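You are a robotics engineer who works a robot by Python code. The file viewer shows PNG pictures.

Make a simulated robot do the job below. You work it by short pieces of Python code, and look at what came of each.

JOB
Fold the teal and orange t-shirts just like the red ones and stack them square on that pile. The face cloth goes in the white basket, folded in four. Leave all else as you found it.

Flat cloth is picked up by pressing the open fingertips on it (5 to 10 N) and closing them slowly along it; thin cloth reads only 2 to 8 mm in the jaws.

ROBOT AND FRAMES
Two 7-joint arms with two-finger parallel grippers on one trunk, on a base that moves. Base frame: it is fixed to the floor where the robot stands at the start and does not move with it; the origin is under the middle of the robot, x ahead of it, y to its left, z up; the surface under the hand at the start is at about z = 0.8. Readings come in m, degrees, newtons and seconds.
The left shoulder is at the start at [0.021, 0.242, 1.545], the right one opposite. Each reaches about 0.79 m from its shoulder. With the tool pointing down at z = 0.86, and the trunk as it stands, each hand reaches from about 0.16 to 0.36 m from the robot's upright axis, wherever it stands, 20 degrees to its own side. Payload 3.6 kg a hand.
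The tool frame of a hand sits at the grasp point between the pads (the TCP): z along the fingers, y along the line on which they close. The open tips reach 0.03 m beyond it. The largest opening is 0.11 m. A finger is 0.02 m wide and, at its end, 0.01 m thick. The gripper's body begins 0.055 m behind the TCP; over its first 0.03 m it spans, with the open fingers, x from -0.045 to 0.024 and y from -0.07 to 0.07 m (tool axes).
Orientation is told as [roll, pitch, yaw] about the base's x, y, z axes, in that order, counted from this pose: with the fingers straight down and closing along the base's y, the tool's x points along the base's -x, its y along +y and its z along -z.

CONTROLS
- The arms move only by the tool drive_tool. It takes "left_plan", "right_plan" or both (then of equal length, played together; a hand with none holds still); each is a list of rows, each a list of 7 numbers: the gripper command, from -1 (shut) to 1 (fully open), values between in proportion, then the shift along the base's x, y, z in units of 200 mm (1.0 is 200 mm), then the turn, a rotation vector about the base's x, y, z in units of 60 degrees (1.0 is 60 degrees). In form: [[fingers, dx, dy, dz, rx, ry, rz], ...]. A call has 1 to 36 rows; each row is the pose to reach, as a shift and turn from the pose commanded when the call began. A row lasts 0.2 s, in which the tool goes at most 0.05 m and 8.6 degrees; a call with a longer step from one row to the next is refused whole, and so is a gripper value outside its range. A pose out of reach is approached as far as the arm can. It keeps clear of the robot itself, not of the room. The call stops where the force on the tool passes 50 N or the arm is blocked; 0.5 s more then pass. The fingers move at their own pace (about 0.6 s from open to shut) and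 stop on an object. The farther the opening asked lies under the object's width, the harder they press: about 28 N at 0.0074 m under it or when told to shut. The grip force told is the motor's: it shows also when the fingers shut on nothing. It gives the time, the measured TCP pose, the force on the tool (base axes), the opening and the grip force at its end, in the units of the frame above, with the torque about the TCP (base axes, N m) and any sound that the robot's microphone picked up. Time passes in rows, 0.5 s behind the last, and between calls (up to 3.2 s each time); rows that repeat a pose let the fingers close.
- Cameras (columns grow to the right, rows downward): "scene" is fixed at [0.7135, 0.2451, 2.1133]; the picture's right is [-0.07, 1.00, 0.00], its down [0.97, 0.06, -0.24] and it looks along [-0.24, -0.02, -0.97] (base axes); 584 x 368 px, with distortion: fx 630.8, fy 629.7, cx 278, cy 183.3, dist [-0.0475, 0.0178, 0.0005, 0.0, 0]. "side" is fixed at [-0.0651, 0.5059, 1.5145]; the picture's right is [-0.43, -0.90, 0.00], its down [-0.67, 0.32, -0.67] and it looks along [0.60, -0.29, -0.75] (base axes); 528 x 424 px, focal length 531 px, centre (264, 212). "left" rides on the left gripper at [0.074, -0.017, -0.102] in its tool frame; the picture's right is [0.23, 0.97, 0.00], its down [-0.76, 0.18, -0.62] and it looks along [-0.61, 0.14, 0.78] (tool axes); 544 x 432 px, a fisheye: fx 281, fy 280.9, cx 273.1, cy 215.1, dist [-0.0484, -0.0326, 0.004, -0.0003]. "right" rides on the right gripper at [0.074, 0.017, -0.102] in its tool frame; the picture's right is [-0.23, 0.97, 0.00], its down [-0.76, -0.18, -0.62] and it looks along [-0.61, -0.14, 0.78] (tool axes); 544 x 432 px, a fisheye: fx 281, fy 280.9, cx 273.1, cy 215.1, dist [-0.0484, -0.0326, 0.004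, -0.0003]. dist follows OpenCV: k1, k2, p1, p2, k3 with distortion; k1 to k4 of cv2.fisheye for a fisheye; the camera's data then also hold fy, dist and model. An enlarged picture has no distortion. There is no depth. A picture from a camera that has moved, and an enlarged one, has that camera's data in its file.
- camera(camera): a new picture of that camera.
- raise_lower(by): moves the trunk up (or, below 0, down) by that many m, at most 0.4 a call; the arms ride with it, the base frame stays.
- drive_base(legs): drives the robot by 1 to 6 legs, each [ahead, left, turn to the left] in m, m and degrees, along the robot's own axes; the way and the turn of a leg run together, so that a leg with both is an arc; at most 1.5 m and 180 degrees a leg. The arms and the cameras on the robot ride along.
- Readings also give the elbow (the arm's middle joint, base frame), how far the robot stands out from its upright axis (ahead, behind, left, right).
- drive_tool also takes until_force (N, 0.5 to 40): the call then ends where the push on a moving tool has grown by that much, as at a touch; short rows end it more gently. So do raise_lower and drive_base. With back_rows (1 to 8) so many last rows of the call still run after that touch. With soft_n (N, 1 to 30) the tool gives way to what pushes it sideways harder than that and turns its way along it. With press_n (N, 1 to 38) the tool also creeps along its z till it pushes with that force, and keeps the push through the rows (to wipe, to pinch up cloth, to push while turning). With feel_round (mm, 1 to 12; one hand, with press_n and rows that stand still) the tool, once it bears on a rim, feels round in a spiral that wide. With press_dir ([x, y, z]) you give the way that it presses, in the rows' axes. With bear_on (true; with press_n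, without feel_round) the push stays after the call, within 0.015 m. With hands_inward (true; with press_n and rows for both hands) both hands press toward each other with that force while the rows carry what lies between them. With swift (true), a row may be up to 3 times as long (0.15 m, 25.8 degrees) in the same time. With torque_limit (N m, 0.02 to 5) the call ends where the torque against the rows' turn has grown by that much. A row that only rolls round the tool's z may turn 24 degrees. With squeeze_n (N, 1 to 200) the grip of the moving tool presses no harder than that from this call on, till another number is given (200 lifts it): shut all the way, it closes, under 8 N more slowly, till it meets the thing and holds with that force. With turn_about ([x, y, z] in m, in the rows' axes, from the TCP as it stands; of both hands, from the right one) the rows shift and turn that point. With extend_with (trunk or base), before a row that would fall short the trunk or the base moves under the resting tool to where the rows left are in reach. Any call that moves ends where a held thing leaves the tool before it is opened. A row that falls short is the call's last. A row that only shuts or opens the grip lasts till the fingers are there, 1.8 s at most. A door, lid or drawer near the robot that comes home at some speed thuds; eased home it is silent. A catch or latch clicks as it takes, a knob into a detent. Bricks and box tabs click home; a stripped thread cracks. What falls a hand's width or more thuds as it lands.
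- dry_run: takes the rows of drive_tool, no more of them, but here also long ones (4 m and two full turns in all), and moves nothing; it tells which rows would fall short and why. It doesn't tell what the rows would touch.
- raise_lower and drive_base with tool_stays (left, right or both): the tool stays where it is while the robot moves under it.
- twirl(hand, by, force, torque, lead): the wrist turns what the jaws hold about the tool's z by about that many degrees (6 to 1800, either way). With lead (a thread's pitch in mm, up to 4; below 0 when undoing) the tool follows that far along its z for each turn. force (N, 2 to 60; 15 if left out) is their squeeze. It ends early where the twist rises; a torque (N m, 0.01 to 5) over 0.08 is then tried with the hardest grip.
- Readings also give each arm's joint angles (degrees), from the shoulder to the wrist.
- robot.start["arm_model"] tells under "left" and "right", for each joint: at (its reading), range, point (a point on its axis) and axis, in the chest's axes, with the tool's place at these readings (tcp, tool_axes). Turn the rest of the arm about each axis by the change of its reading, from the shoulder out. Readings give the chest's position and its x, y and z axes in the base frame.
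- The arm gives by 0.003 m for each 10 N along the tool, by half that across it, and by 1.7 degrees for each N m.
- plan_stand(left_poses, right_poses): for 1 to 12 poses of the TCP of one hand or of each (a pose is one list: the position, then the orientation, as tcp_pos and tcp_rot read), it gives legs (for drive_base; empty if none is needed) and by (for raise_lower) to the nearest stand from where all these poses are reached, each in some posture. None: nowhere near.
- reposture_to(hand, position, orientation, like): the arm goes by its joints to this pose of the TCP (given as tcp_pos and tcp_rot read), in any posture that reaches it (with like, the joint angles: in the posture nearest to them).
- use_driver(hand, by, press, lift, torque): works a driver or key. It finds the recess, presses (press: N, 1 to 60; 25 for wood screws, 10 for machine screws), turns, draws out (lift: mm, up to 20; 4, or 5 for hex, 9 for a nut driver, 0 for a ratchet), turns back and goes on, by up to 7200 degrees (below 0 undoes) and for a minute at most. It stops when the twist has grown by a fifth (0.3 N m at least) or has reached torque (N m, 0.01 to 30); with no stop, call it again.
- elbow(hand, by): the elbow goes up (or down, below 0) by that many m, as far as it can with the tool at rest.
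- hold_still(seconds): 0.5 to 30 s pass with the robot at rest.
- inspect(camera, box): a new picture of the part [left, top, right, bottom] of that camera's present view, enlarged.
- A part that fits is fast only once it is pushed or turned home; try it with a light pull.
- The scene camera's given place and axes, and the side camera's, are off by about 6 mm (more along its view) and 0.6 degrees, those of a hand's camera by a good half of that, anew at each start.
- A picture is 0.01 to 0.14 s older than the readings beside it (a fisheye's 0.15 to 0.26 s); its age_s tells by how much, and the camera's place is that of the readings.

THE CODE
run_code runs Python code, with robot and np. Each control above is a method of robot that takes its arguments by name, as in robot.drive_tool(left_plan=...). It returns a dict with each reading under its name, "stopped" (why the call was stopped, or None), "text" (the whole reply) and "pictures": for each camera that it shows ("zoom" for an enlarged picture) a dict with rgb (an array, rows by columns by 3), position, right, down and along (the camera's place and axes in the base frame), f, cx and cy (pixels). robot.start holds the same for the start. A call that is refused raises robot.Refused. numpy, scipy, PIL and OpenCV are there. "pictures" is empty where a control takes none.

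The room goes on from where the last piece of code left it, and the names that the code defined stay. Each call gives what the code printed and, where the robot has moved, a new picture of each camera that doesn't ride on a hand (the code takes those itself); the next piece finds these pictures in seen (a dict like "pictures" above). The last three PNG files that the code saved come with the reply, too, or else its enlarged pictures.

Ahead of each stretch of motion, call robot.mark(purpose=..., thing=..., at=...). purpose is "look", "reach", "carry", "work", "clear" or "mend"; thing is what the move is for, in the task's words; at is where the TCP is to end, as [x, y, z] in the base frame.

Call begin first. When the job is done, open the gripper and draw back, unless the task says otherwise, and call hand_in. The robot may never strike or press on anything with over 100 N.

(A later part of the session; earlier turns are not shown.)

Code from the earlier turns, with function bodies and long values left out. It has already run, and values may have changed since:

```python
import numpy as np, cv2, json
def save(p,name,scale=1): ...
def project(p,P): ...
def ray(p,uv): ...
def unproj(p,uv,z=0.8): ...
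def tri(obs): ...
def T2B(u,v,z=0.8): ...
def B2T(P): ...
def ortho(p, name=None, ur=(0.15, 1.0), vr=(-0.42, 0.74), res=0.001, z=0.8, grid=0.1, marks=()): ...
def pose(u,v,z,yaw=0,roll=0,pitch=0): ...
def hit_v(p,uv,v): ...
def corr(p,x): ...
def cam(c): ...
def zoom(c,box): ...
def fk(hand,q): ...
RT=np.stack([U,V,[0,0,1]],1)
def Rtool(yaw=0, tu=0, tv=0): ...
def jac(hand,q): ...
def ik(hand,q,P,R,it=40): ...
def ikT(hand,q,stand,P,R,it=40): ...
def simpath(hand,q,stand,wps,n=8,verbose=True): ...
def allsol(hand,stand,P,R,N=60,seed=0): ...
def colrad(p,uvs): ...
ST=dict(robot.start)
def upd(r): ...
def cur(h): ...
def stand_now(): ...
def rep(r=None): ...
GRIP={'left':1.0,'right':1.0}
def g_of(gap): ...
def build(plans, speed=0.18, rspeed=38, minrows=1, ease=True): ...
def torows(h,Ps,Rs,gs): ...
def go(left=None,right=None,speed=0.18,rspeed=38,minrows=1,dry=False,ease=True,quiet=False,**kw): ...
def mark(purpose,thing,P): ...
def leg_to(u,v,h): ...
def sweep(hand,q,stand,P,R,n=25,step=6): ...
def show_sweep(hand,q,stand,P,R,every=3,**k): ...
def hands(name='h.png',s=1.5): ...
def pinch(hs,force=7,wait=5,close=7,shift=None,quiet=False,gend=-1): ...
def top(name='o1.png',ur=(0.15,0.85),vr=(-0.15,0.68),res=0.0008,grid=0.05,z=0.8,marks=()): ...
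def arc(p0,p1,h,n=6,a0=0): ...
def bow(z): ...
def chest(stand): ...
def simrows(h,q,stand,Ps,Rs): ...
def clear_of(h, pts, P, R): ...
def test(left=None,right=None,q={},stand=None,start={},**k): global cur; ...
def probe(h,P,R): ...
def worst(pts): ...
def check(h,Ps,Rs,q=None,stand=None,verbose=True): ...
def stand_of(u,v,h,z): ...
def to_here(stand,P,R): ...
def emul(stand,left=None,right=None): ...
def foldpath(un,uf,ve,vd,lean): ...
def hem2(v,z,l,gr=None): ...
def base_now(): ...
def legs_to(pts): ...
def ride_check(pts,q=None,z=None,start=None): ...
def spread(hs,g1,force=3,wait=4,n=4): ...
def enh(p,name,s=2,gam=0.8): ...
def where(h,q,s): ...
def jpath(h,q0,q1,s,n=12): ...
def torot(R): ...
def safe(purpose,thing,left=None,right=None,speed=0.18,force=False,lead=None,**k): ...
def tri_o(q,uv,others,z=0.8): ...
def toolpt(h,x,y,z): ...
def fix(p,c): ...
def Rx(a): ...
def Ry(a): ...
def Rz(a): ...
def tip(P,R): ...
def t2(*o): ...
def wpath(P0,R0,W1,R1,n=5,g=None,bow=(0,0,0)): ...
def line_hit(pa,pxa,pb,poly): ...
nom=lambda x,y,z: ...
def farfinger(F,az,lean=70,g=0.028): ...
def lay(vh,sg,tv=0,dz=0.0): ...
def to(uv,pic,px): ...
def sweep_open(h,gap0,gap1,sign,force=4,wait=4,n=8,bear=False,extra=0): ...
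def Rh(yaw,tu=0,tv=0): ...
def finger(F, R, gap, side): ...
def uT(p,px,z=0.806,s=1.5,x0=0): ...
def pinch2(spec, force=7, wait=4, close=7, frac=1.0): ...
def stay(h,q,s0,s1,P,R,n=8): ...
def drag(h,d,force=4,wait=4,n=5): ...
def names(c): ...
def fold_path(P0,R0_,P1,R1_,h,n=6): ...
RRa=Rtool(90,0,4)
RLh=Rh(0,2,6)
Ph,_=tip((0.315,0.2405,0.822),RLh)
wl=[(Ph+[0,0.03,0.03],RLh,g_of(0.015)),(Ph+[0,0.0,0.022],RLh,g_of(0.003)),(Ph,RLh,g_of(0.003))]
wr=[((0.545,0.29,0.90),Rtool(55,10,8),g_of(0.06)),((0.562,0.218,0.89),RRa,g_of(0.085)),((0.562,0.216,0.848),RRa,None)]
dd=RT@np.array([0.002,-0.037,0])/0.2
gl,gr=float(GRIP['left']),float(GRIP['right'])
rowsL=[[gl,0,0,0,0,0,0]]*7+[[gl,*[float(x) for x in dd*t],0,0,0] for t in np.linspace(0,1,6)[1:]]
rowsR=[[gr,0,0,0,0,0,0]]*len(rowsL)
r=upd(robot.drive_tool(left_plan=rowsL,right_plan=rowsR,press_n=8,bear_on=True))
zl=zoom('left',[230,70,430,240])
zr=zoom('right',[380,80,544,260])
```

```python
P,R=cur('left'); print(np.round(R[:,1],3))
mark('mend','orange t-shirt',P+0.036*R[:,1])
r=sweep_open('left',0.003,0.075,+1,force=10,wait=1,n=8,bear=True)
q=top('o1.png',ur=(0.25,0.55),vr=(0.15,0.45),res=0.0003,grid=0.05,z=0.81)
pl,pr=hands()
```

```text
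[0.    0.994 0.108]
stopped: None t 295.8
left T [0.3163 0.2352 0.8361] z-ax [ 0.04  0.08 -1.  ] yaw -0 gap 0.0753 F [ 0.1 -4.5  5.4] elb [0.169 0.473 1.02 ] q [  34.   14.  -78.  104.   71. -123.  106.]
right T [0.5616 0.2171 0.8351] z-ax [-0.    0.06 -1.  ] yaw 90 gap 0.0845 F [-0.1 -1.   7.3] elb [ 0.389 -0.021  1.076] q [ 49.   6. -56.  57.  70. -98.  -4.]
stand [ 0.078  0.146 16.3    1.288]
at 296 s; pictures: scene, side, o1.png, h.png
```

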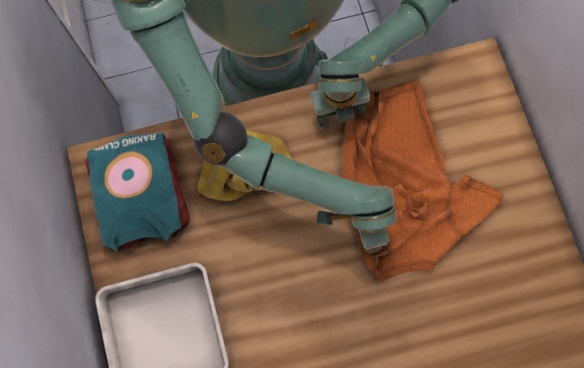

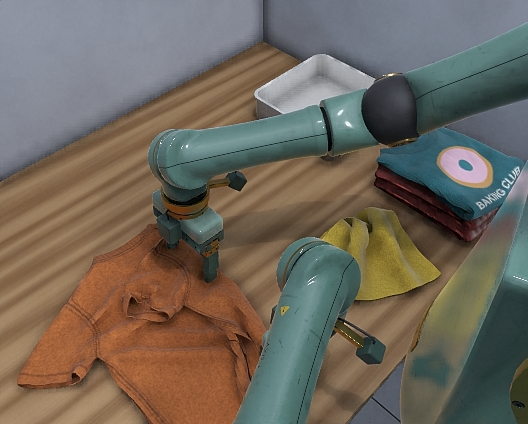

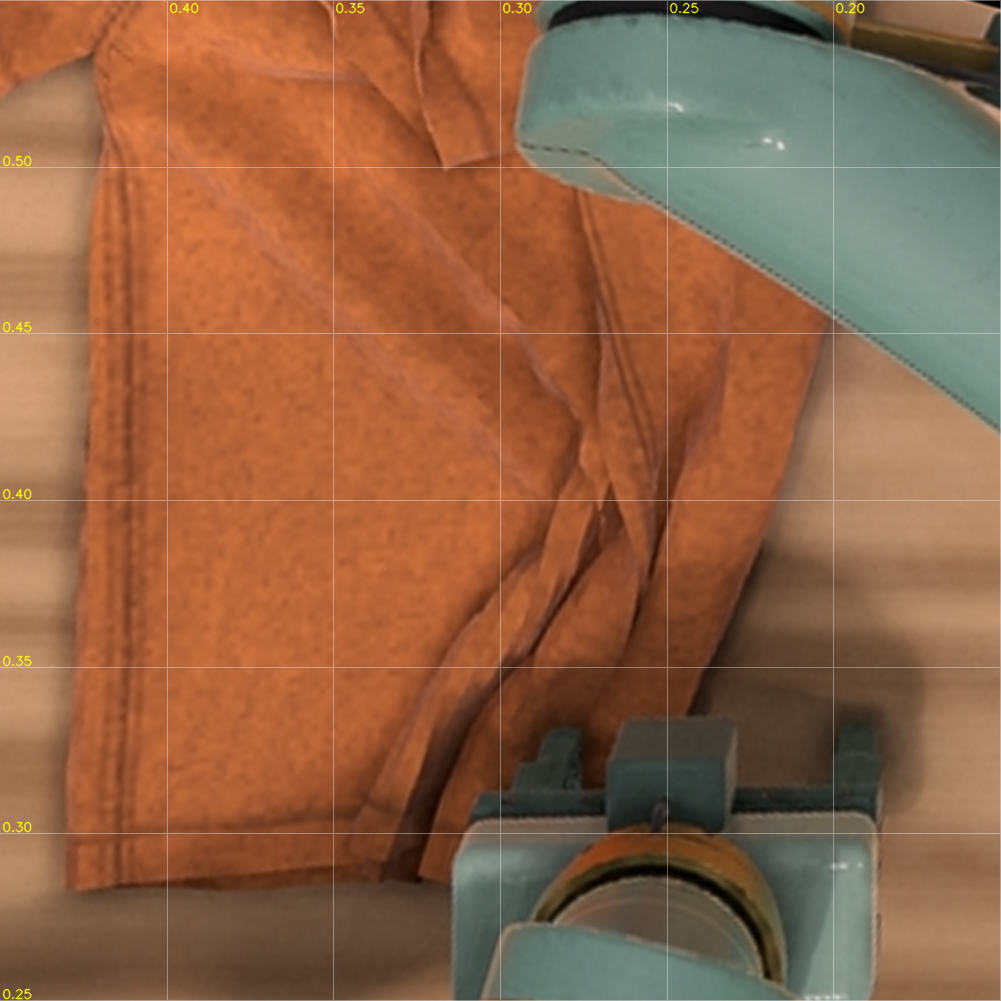

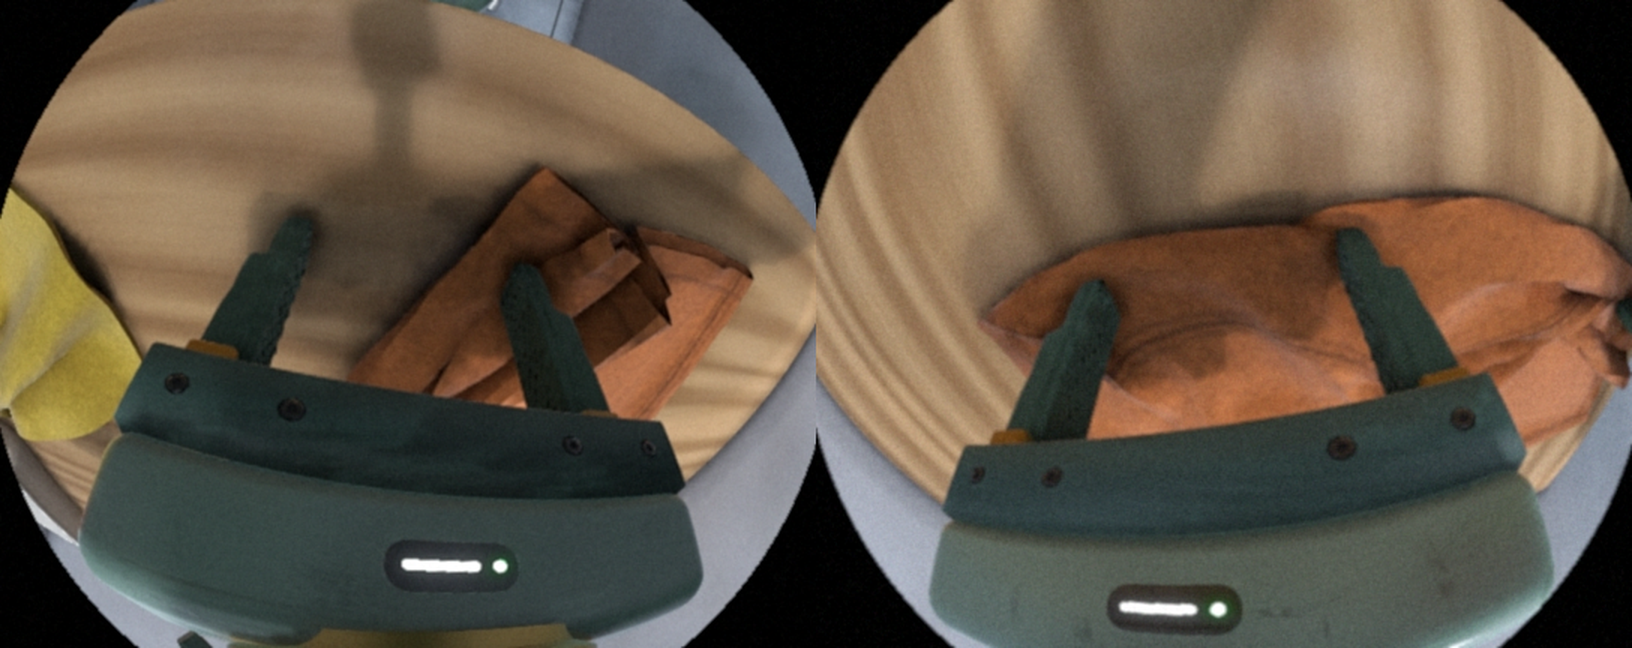

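```python
P,R=cur('left'); gp_=ST['left_finger_gap']
Ff=P+R@np.array([0,gp_/2+0.005,0.03]); print(np.round(Ff,4))
Rn=Rh(0,2,-2)
Pn=finger(Ff+[0,0,-0.0015],Rn,gp_,+1)
mark('mend','orange t-shirt',Pn+[0,-0.068,0])
r=go(left=[(Pn,Rn,None)],speed=0.05,rspeed=20)
r=drag('left',(0.0,-0.068,0),force=6,wait=2,n=7)
q=top('o1.png',ur=(0.25,0.55),vr=(0.15,0.45),res=0.0003,grid=0.05,z=0.81)
pl,pr=hands()
```

```text
[0.3176 0.2802 0.8098]
2 rows
stopped: None t 297.0
left T [0.3163 0.2406 0.8374] z-ax [ 0.04 -0.01 -1.  ] yaw 0 gap 0.0744 F [-0.1  0.4  5.1] elb [0.159 0.49  1.022] q [  33.   17.  -76.  106.   69. -116.  101.]
right T [0.5617 0.2169 0.835 ] z-ax [-0.    0.07 -1.  ] yaw 90 gap 0.0845 F [-0.6  0.1  7.7] elb [ 0.389 -0.021  1.076] q [ 49.   6. -56.  57.  70. -98.  -5.]
stand [ 0.078  0.146 16.3    1.288]
stopped: None t 299.2
left T [0.3169 0.1743 0.837 ] z-ax [ 0.04 -0.   -1.  ] yaw 0 gap 0.0748 F [0.7 2.3 4.7] elb [0.177 0.432 1.014] q [  33.    6.  -79.   99.   68. -119.  106.]
right T [0.5617 0.2169 0.8351] z-ax [-0.    0.07 -1.  ] yaw 90 gap 0.0845 F [-0.6 -0.1  7.5] elb [ 0.389 -0.021  1.076] q [ 49.   6. -56.  57.  70. -98.  -5.]
stand [ 0.078  0.146 16.3    1.288]
at 299 s; pictures: scene, side, o1.png, h.png
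```

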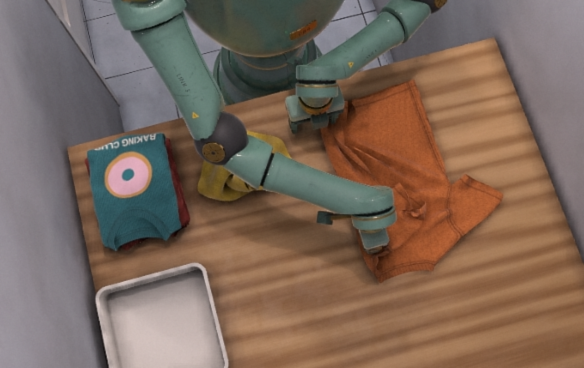

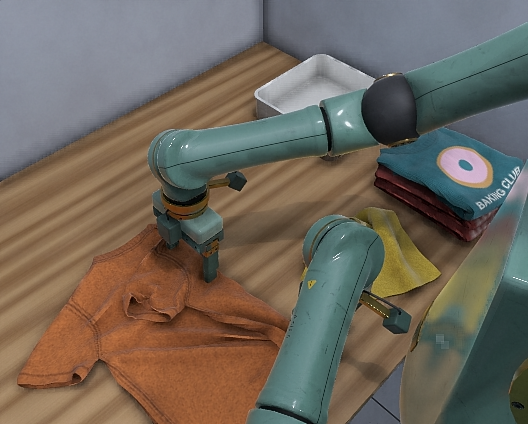

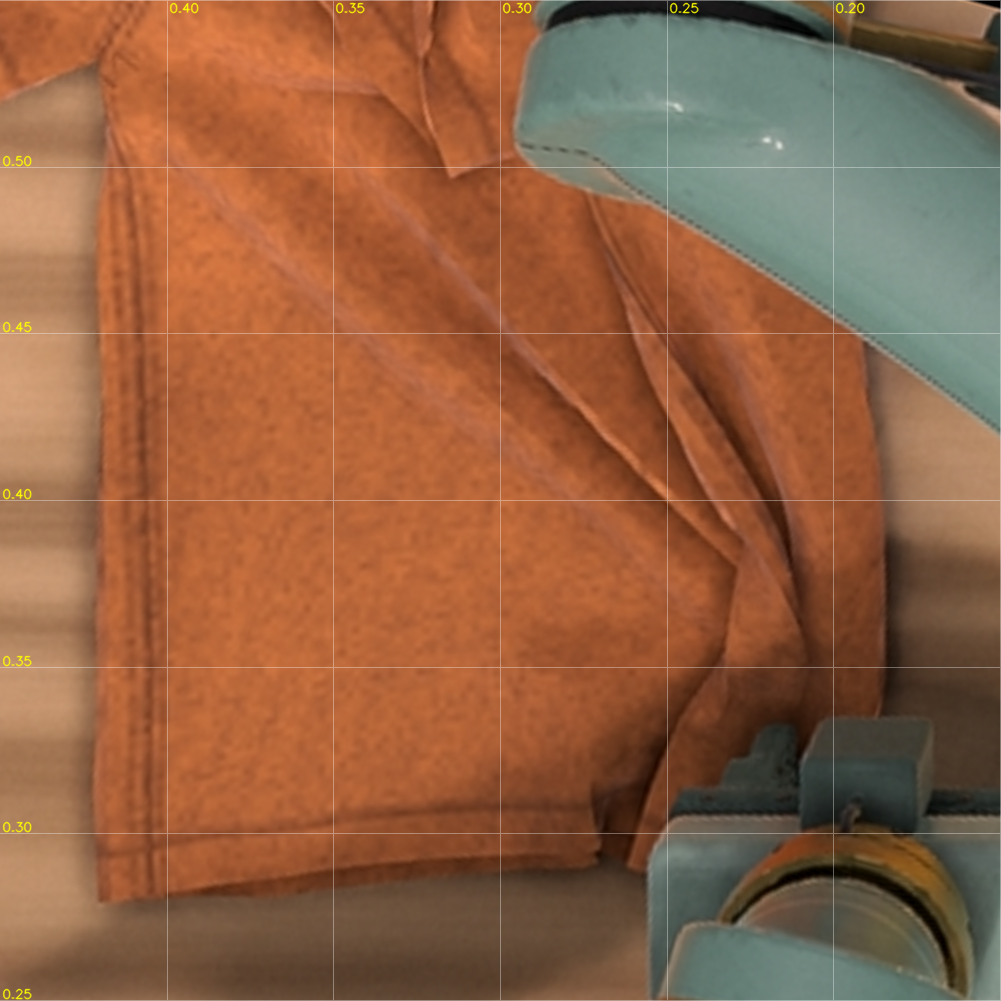

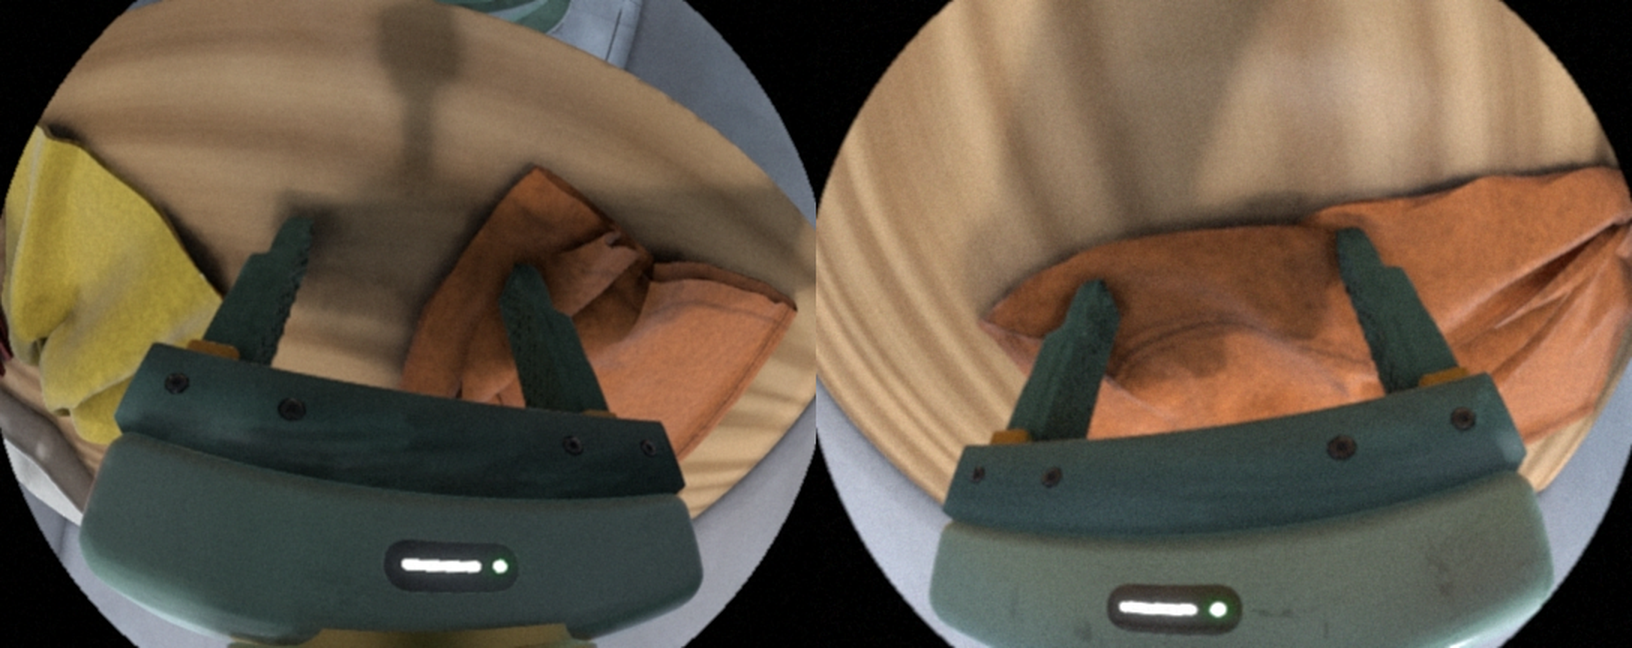

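```python
PL,RL=cur('left'); PR,RR=cur('right')
RLc=Rh(28,14,-3); gp=0.03
Pc=finger((0.550,0.502,0.822),RLc,gp,+1)
wl=[(PL+[0,0,0.035],RL,None),((0.40,0.27,0.91),Rh(10,10,0),g_of(0.05)),(Pc+[-0.015,-0.02,0.035],RLc,g_of(gp)),(Pc,RLc,g_of(gp))]
wr=[(PR+[0,0,0.035],RR,None),((0.54,0.15,0.90),Rtool(90,3,4),g_of(0.07)),((0.50,0.08,0.92),Rtool(90,6,2),g_of(0.06)),((0.49,0.07,0.92),Rtool(90,6,2),g_of(0.06))]
ok,qq=test(left=wl,right=wr); r=go(left=wl,right=wr,dry=True)
```

```text
left BAD err 0.000 mg [100.  29.  69.  36.  86.  32.  55.] wall 0.041 elb 0.036 worst -0.008 low 0.896 q [ 50.  18. -52.  61.  62. -86.  69.] elb [0.226 0.52  1.085]
right OK err 0.000 mg [103.  30.  92.  31.  80.  44. 150.] wall 0.092 elb 0.087 worst 0.073 low 0.910 q [  37.   38.  -52.  113.   84. -119.   22.] elb [ 0.361 -0.203  1.075]
13 rows; every row is in reach
at 299 s; pictures: scene, side
```

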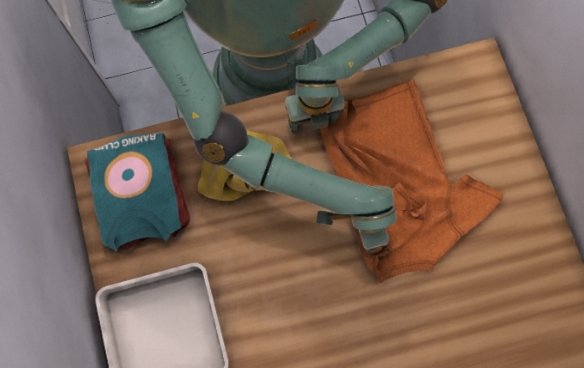

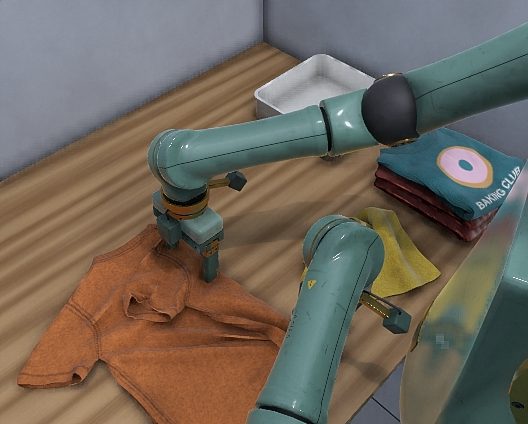

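```python
for mid,Rm,tv in (((0.46,0.27,0.91),Rh(22,10,3),-3),((0.46,0.29,0.91),Rh(25,14,5),0),((0.44,0.27,0.91),Rh(30,18,8),-1)):
    RLc=Rh(28,14,tv); Pc=finger((0.550,0.502,0.822),RLc,gp,+1)
    wl=[(PL+[0,0,0.035],RL,None),(mid,Rm,g_of(0.05)),(Pc+[-0.012,-0.02,0.035],RLc,g_of(gp)),(Pc,RLc,g_of(gp))]
    test(left=wl)
```

```text
left BAD err 0.000 mg [100.  28.  69.  39.  85.  31.  52.] wall 0.043 elb 0.038 worst -0.001 low 0.896 q [ 50.  18. -53.  61.  62. -85.  69.] elb [0.227 0.521 1.086]
left OK err 0.000 mg [100.  28.  69.  39.  86.  29.  49.] wall 0.046 elb 0.041 worst 0.007 low 0.899 q [ 52.  17. -56.  59.  62. -87.  71.] elb [0.234 0.517 1.091]
left OK err 0.000 mg [100.  28.  70.  39.  86.  24.  40.] wall 0.041 elb 0.036 worst 0.004 low 0.898 q [ 52.  19. -58.  60.  64. -85.  71.] elb [0.233 0.522 1.094]
at 299 s; pictures: none, as the robot has not moved
```

```python
RLc=Rh(28,14,-1); Pc=finger((0.550,0.502,0.822),RLc,gp,+1)
wl=[(PL+[0,0,0.035],RL,None),((0.45,0.30,0.91),Rh(25,14,5),g_of(0.05)),(Pc+[-0.012,-0.02,0.035],RLc,g_of(gp)),(Pc,RLc,g_of(gp))]
r=safe('reach','orange t-shirt',left=wl,right=wr,lead='left',speed=0.16)
q=top('o1.png',ur=(0.2,0.75),vr=(0.0,0.62),res=0.0006,grid=0.05,z=0.805)
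pl,pr=hands()
```

```text
left OK err 0.000 mg [100.  29.  69.  38.  86.  29.  49.] wall 0.044 elb 0.039 worst 0.004 low 0.898 q [ 52.  18. -56.  60.  62. -86.  71.] elb [0.232 0.519 1.09 ]
right OK err 0.000 mg [103.  30.  92.  31.  80.  44. 150.] wall 0.092 elb 0.087 worst 0.073 low 0.908 q [  37.   38.  -52.  113.   84. -119.   22.] elb [ 0.361 -0.203  1.075]
15 rows; every row is in reach
15 rows
stopped: None t 302.7
left T [0.5523 0.4815 0.8498] z-ax [ 0.22  0.08 -0.97] yaw 28 gap 0.031 F [-0.1  0.8  0.6] elb [0.231 0.521 1.089] q [ 50.  18. -55.  60.  63. -86.  70.]
right T [0.4897 0.07   0.9162] z-ax [ 0.11  0.04 -0.99] yaw 90 gap 0.0595 F [0.2 0.  0.2] elb [ 0.361 -0.205  1.076] q [  36.   38.  -53.  113.   83. -118.   21.]
stand [ 0.079  0.147 16.3    1.288]
at 303 s; pictures: scene, side, o1.png, h.png
```

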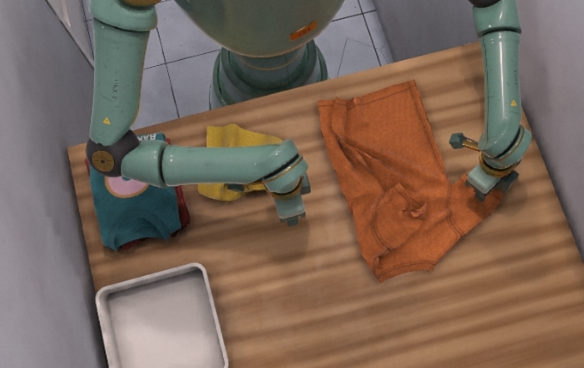

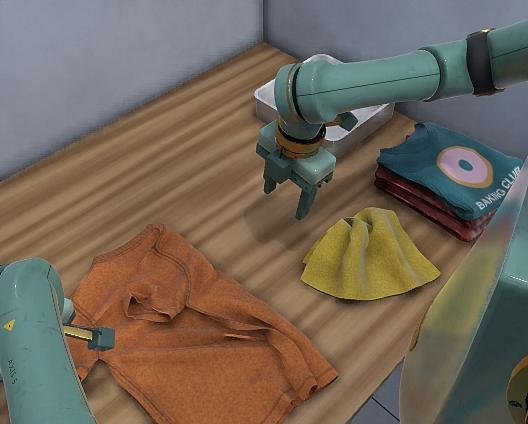

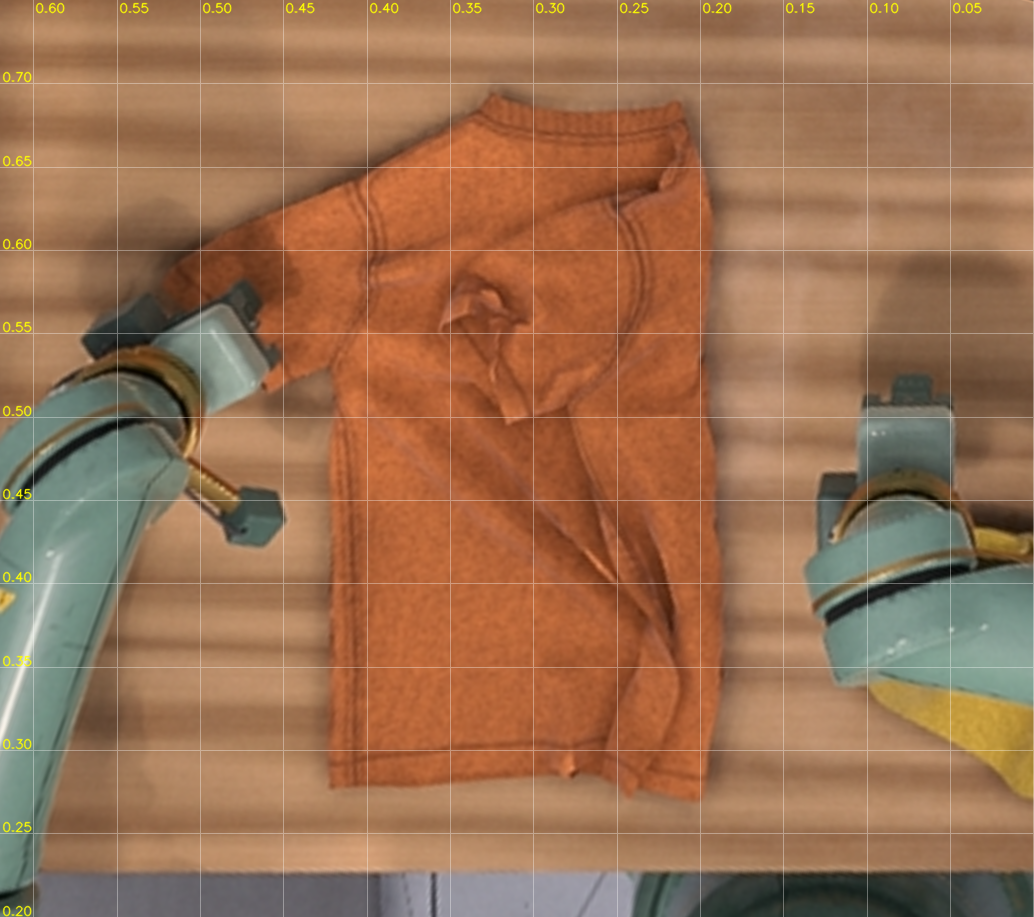

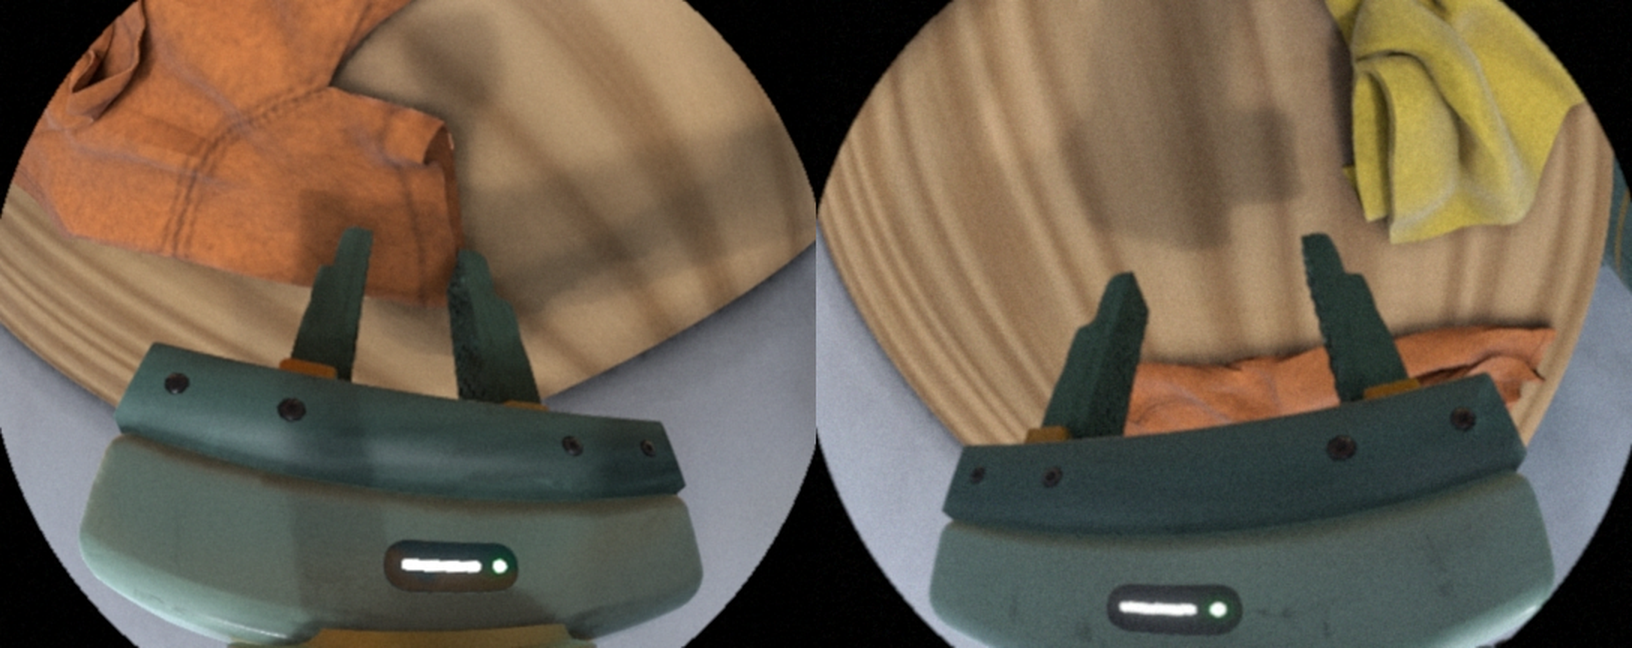

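```python
for px in ((444,122),(457,185),(462,240),(446,200),(448,250),(450,308),(332,87),(168,255)): print(px,uT(pl,px,0.805))
PL,RL=cur('left'); print('fingers',np.round(PL+RL@[0,0.0205,0.03],4),np.round(PL+RL@[0,-0.0205,0.03],4))
```

```text
(444, 122) [0.5166 0.4601 0.805 ]
(457, 185) [0.5317 0.4804 0.805 ]
(462, 240) [0.5486 0.4998 0.805 ]
(446, 200) [0.5392 0.4822 0.805 ]
(448, 250) [0.5563 0.4997 0.805 ]
(450, 308) [0.5811 0.5251 0.805 ]
(332, 87) [0.53   0.4248 0.805 ]
(168, 255) [0.6494 0.4013 0.805 ]
fingers [0.5495 0.5022 0.82  ] [0.5686 0.4659 0.8213]
at 303 s; pictures: none, as the robot has not moved
```

```python
RLc=Rh(30,14,-3)
Pc=finger((0.5475,0.5045,0.8135),RLc,0.031,+1)
r=safe('reach','orange t-shirt',left=[(Pc,RLc,None)],speed=0.05,force=True)
mark('work','orange t-shirt',Pc)
r=pinch2({'left':-1},force=7,wait=5,close=5)
pl,pr=hands()
```

```text
left OK err 0.000 mg [116.  42.  92.  58. 102.  80. 101.] wall 0.053 elb 0.048 worst 0.018 low 0.887 q [ 50.  19. -55.  60.  62. -84.  71.] elb [0.227 0.522 1.086]
1 rows; every row is in reach
1 rows
stopped: None t 303.4
left T [0.5514 0.4834 0.8434] z-ax [ 0.24  0.08 -0.97] yaw 30 gap 0.031 F [0.  0.7 0.5] elb [0.227 0.522 1.086] q [ 50.  19. -55.  60.  62. -84.  71.]
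right T [0.4897 0.0699 0.9161] z-ax [ 0.11  0.04 -0.99] yaw 90 gap 0.0595 F [0.1 0.2 0.3] elb [ 0.361 -0.205  1.076] q [  37.   38.  -53.  113.   83. -118.   21.]
stand [ 0.078  0.147 16.3    1.288]
stopped: None t 310.5
left T [0.5601 0.473  0.8365] z-ax [ 0.24  0.08 -0.97] yaw 29 gap 0.0061 F [-0.6  2.1  7.6] elb [0.237 0.508 1.087] q [ 50.  16. -55.  56.  60. -81.  70.]
right T [0.4893 0.0698 0.9162] z-ax [ 0.11  0.04 -0.99] yaw 90 gap 0.0595 F [0.  0.  0.3] elb [ 0.361 -0.205  1.076] q [  37.   38.  -53.  113.   83. -118.   21.]
stand [ 0.078  0.146 16.3    1.288]
{'left': 3.4}
at 311 s; pictures: scene, side, h.png
```

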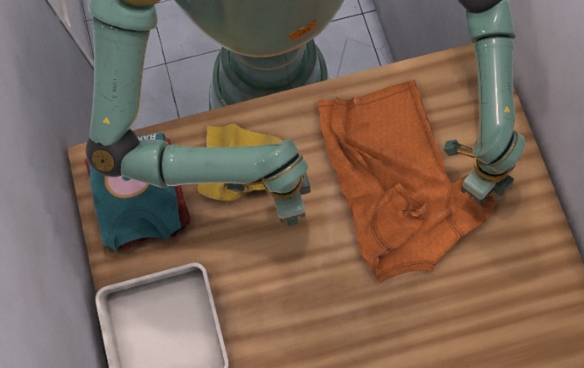

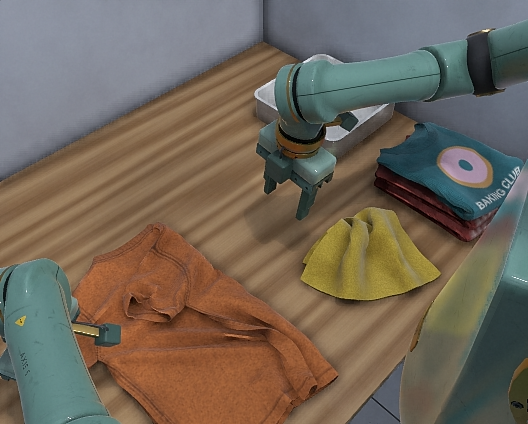

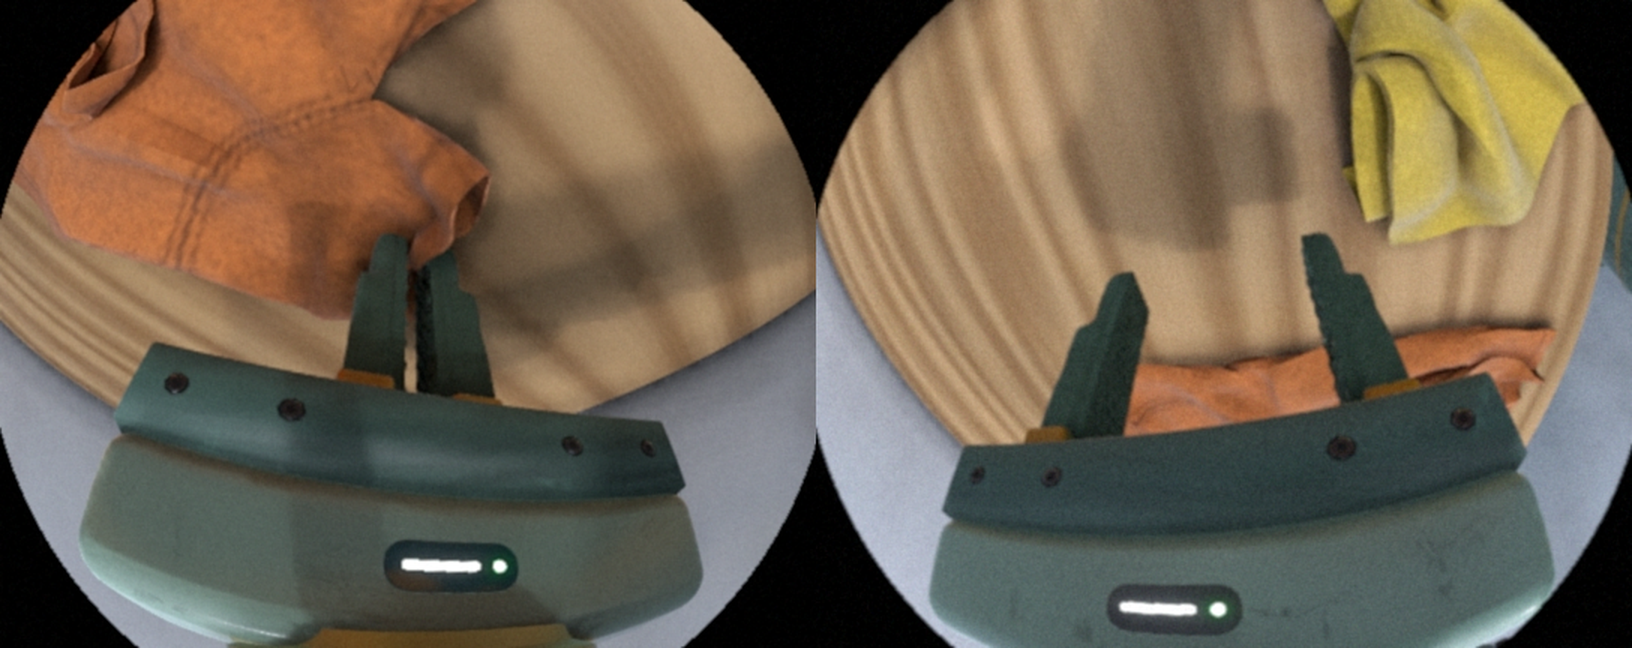

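```python
PL,RL=cur('left')
RLe=Rtool(-28,20,-4)
Pe,_=tip((0.565,0.248,0.821),RLe)
wl=fold_path(PL,RL,Pe,RLe,0.082)
print([np.round(w[0],3) for w in wl])
r=safe('work','orange t-shirt',left=wl,speed=0.12)
q=top('o1.png',ur=(0.2,0.75),vr=(0.0,0.62),res=0.0006,grid=0.05,z=0.805)
pl,pr=hands()
```

```text
[array([0.56 , 0.458, 0.878]), array([0.559, 0.417, 0.911]), array([0.557, 0.362, 0.925]), array([0.556, 0.306, 0.917]), array([0.555, 0.265, 0.889]), array([0.555, 0.25 , 0.849])]
left OK err 0.000 mg [116.  25.  76.  57.  97.  66. 103.] wall 0.051 elb 0.046 worst 0.013 low 0.886 q [ 52.   2. -71.  63.  56. -78.  37.] elb [0.26  0.431 1.08 ]
13 rows; every row is in reach
13 rows
stopped: None t 313.6
left T [0.554  0.2508 0.8467] z-ax [ 0.34 -0.07 -0.94] yaw -27 gap 0.0024 F [0.4 0.6 1.2] elb [0.26  0.432 1.08 ] q [ 51.   2. -71.  63.  56. -77.  37.]
right T [0.4896 0.0698 0.916 ] z-ax [ 0.11  0.04 -0.99] yaw 90 gap 0.0595 F [-0.1  0.1 -0.2] elb [ 0.36  -0.204  1.077] q [  36.   38.  -53.  112.   83. -118.   21.]
stand [ 0.078  0.146 16.3    1.289]
at 314 s; pictures: scene, side, o1.png, h.png
```

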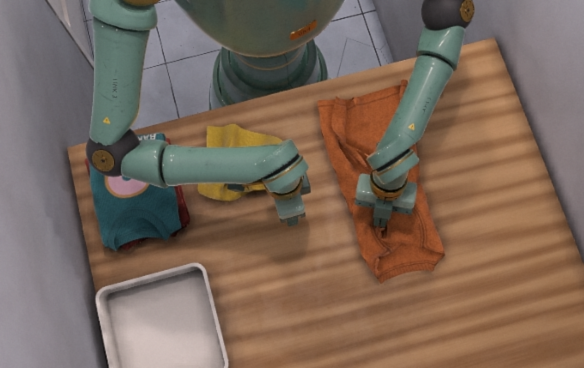

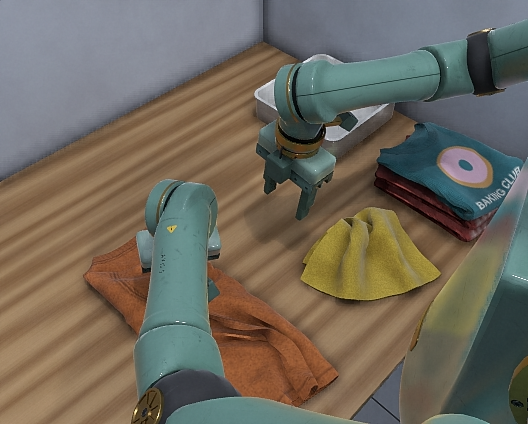

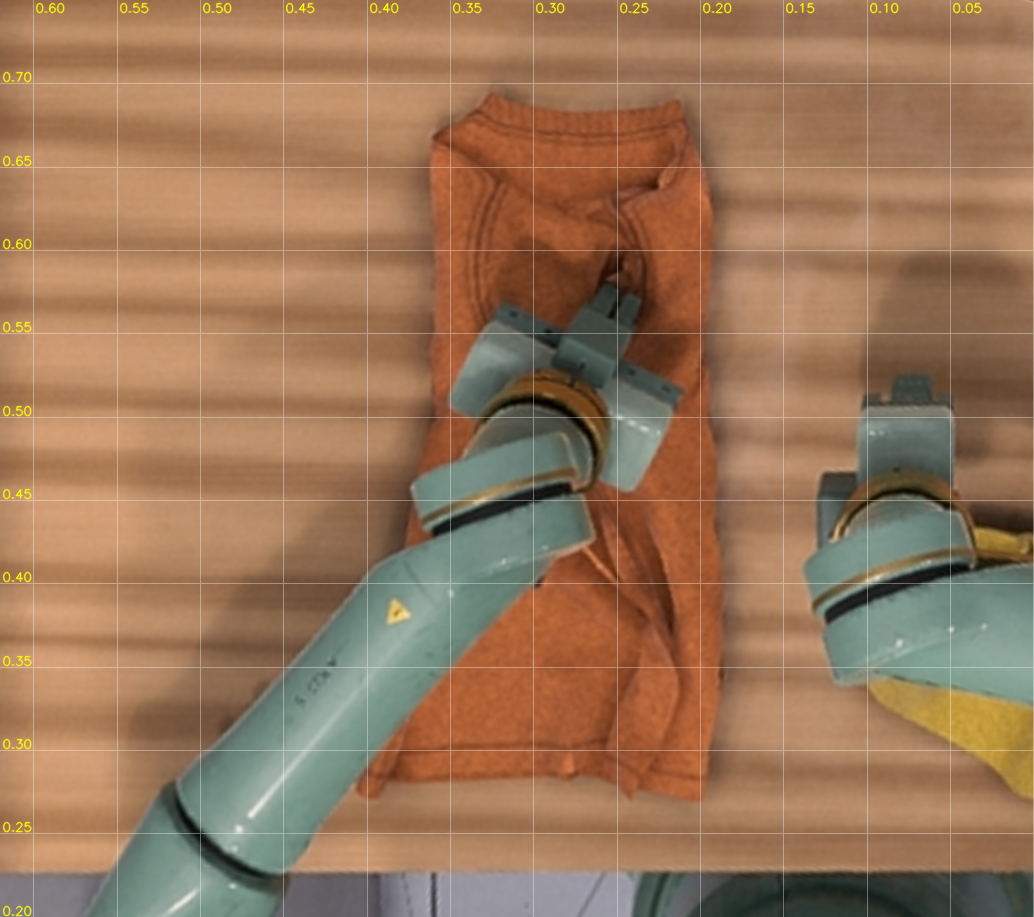

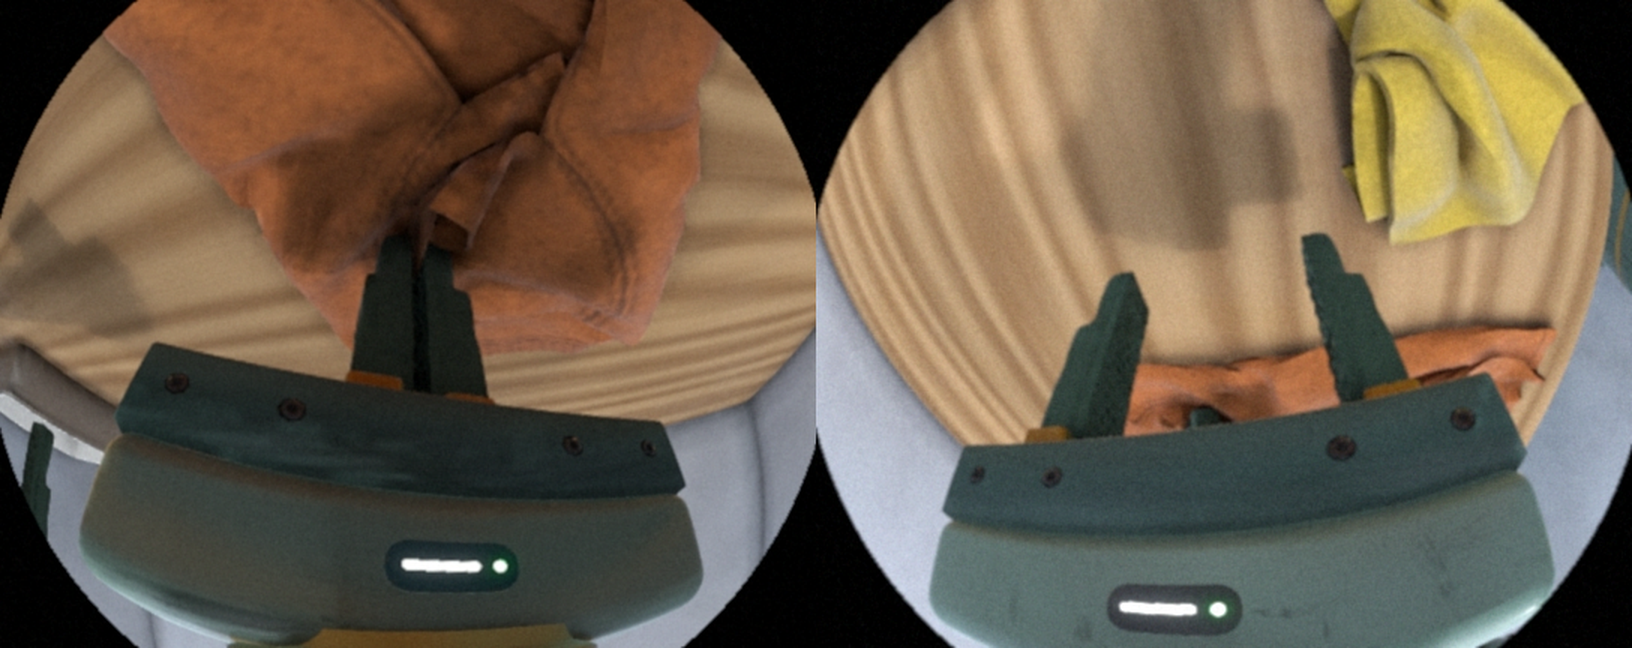

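```python
PL,RL=cur('left')
mark('clear','orange t-shirt',PL+[0,0,0.05])
r=go(left=[(PL+[0,-0.002,0.003],RL,g_of(0.012)),(PL+[-0.001,-0.008,0.014],RL,g_of(0.022)),(PL+[-0.006,-0.014,0.05],RL,None)],speed=0.06)
wl=[((0.46,0.30,0.92),Rtool(-10,12,3),g_of(0.035)),((0.345,0.375,0.90),Rh(0,4,6),g_of(0.04))]
ok,qq=test(left=wl); r=go(left=wl,dry=True)
q=top('o1.png',ur=(0.2,0.75),vr=(0.0,0.62),res=0.0006,grid=0.05,z=0.805)
```

```text
5 rows
stopped: None t 315.1
left T [0.5486 0.2366 0.8965] z-ax [ 0.34 -0.07 -0.94] yaw -27 gap 0.0224 F [-0.2  0.8  0. ] elb [0.264 0.438 1.087] q [ 52.   3. -69.  72.  60. -89.  44.]
right T [0.4897 0.0699 0.9161] z-ax [ 0.11  0.04 -0.99] yaw 90 gap 0.0595 F [ 0.1  0.2 -0.1] elb [ 0.36  -0.204  1.077] q [  36.   38.  -53.  112.   83. -118.   21.]
stand [ 0.078  0.146 16.3    1.289]
left BAD err 0.000 mg [104.  28.  79.  27.  82.  37.  75.] wall 0.002 elb -0.003 worst -0.037 low 0.942 q [  38.   34.  -65.  117.   82. -126.   97.] elb [0.143 0.573 1.065]
7 rows; every row is in reach
at 315 s; pictures: scene, side, o1.png
```

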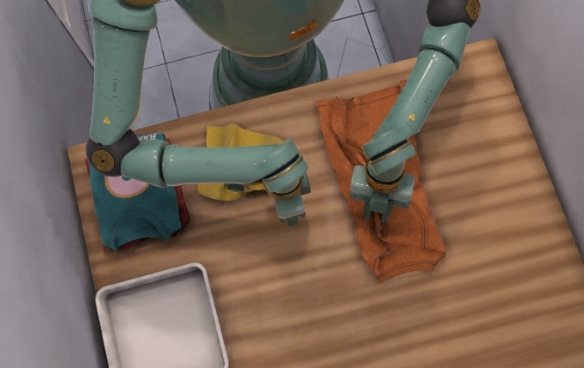

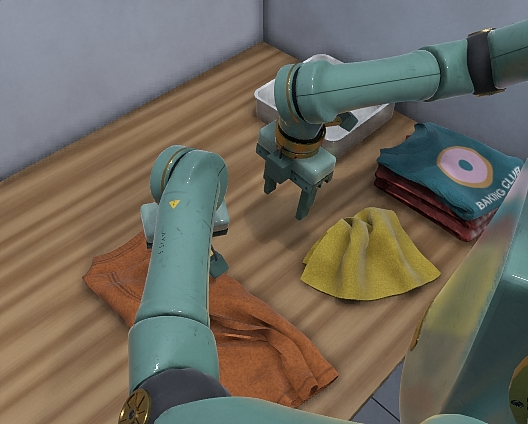

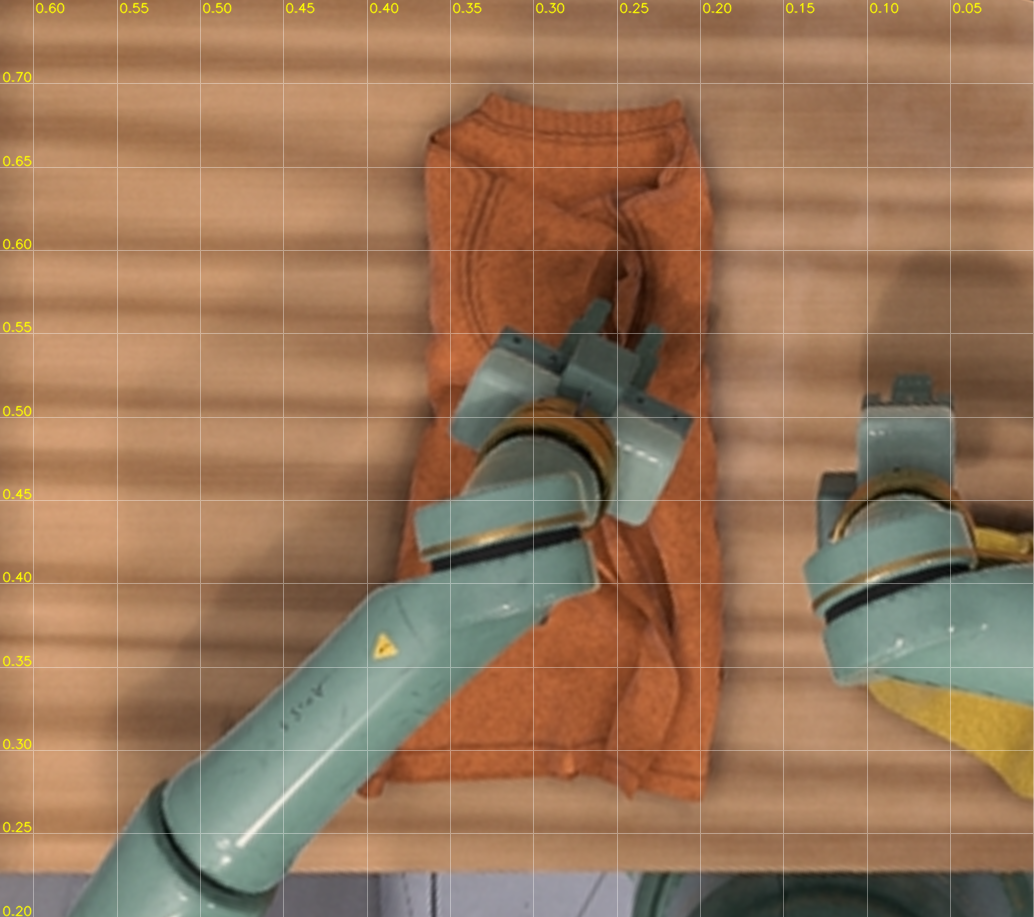

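```python
PL,RL=cur('left'); PR,RR=cur('right'); s=stand_now()
qL=np.array(ST['left_joint angles'],float)
show_sweep('left',qL,s,PL,RL,every=2)
```

```text
[  99.  -12. -145.   72.   99.  -32.   57.] [0.343 0.389 1.286] c2 2.40 c4 1.70 e 0.000
[  96.   -9. -140.   72.   95.  -37.   58.] [0.342 0.404 1.274] c2 2.24 c4 1.45 e 0.000
[  93.   -5. -133.   72.   90.  -43.   58.] [0.339 0.422 1.257] c2 2.05 c4 1.18 e 0.000
[  89.   -2. -125.   72.   86.  -50.   58.] [0.334 0.436 1.238] c2 1.87 c4 0.95 e 0.000
[  84.    1. -117.   72.   83.  -56.   57.] [0.328 0.448 1.216] c2 1.71 c4 0.77 e 0.000
[  79.    3. -109.   72.   79.  -63.   56.] [0.32  0.456 1.194] c2 1.57 c4 0.63 e 0.000
[  74.    4. -101.   72.   76.  -69.   54.] [0.31  0.46  1.171] c2 1.46 c4 0.53 e 0.000
[ 69.   5. -93.  72.  72. -74.  52.] [0.3   0.461 1.149] c2 1.36 c4 0.45 e 0.000
[ 63.   5. -85.  72.  68. -80.  50.] [0.288 0.457 1.127] c2 1.29 c4 0.41 e 0.000
[ 58.   4. -77.  72.  64. -85.  47.] [0.276 0.449 1.106] c2 1.23 c4 0.39 e 0.000
[ 53.   3. -69.  72.  60. -89.  44.] [0.264 0.438 1.087] c2 1.20 c4 0.40 e 0.000
[ 48.   0. -61.  72.  55. -93.  41.] [0.252 0.423 1.07 ] c2 1.19 c4 0.43 e 0.000
[ 44.  -3. -53.  72.  50. -96.  36.] [0.24  0.405 1.056] c2 1.19 c4 0.48 e 0.000
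[ 39.  -6. -46.  72.  44. -98.  32.] [0.229 0.385 1.046] c2 1.22 c4 0.56 e 0.000
[  36.  -10.  -38.   72.   38. -100.   27.] [0.22  0.363 1.039] c2 1.26 c4 0.67 e 0.000
[  33.  -14.  -31.   72.   32. -100.   21.] [0.211 0.34  1.036] c2 1.31 c4 0.80 e 0.000
[  30.  -19.  -25.   72.   25. -100.   16.] [0.205 0.317 1.036] c2 1.37 c4 0.96 e 0.000
at 315 s; pictures: none, as the robot has not moved
```

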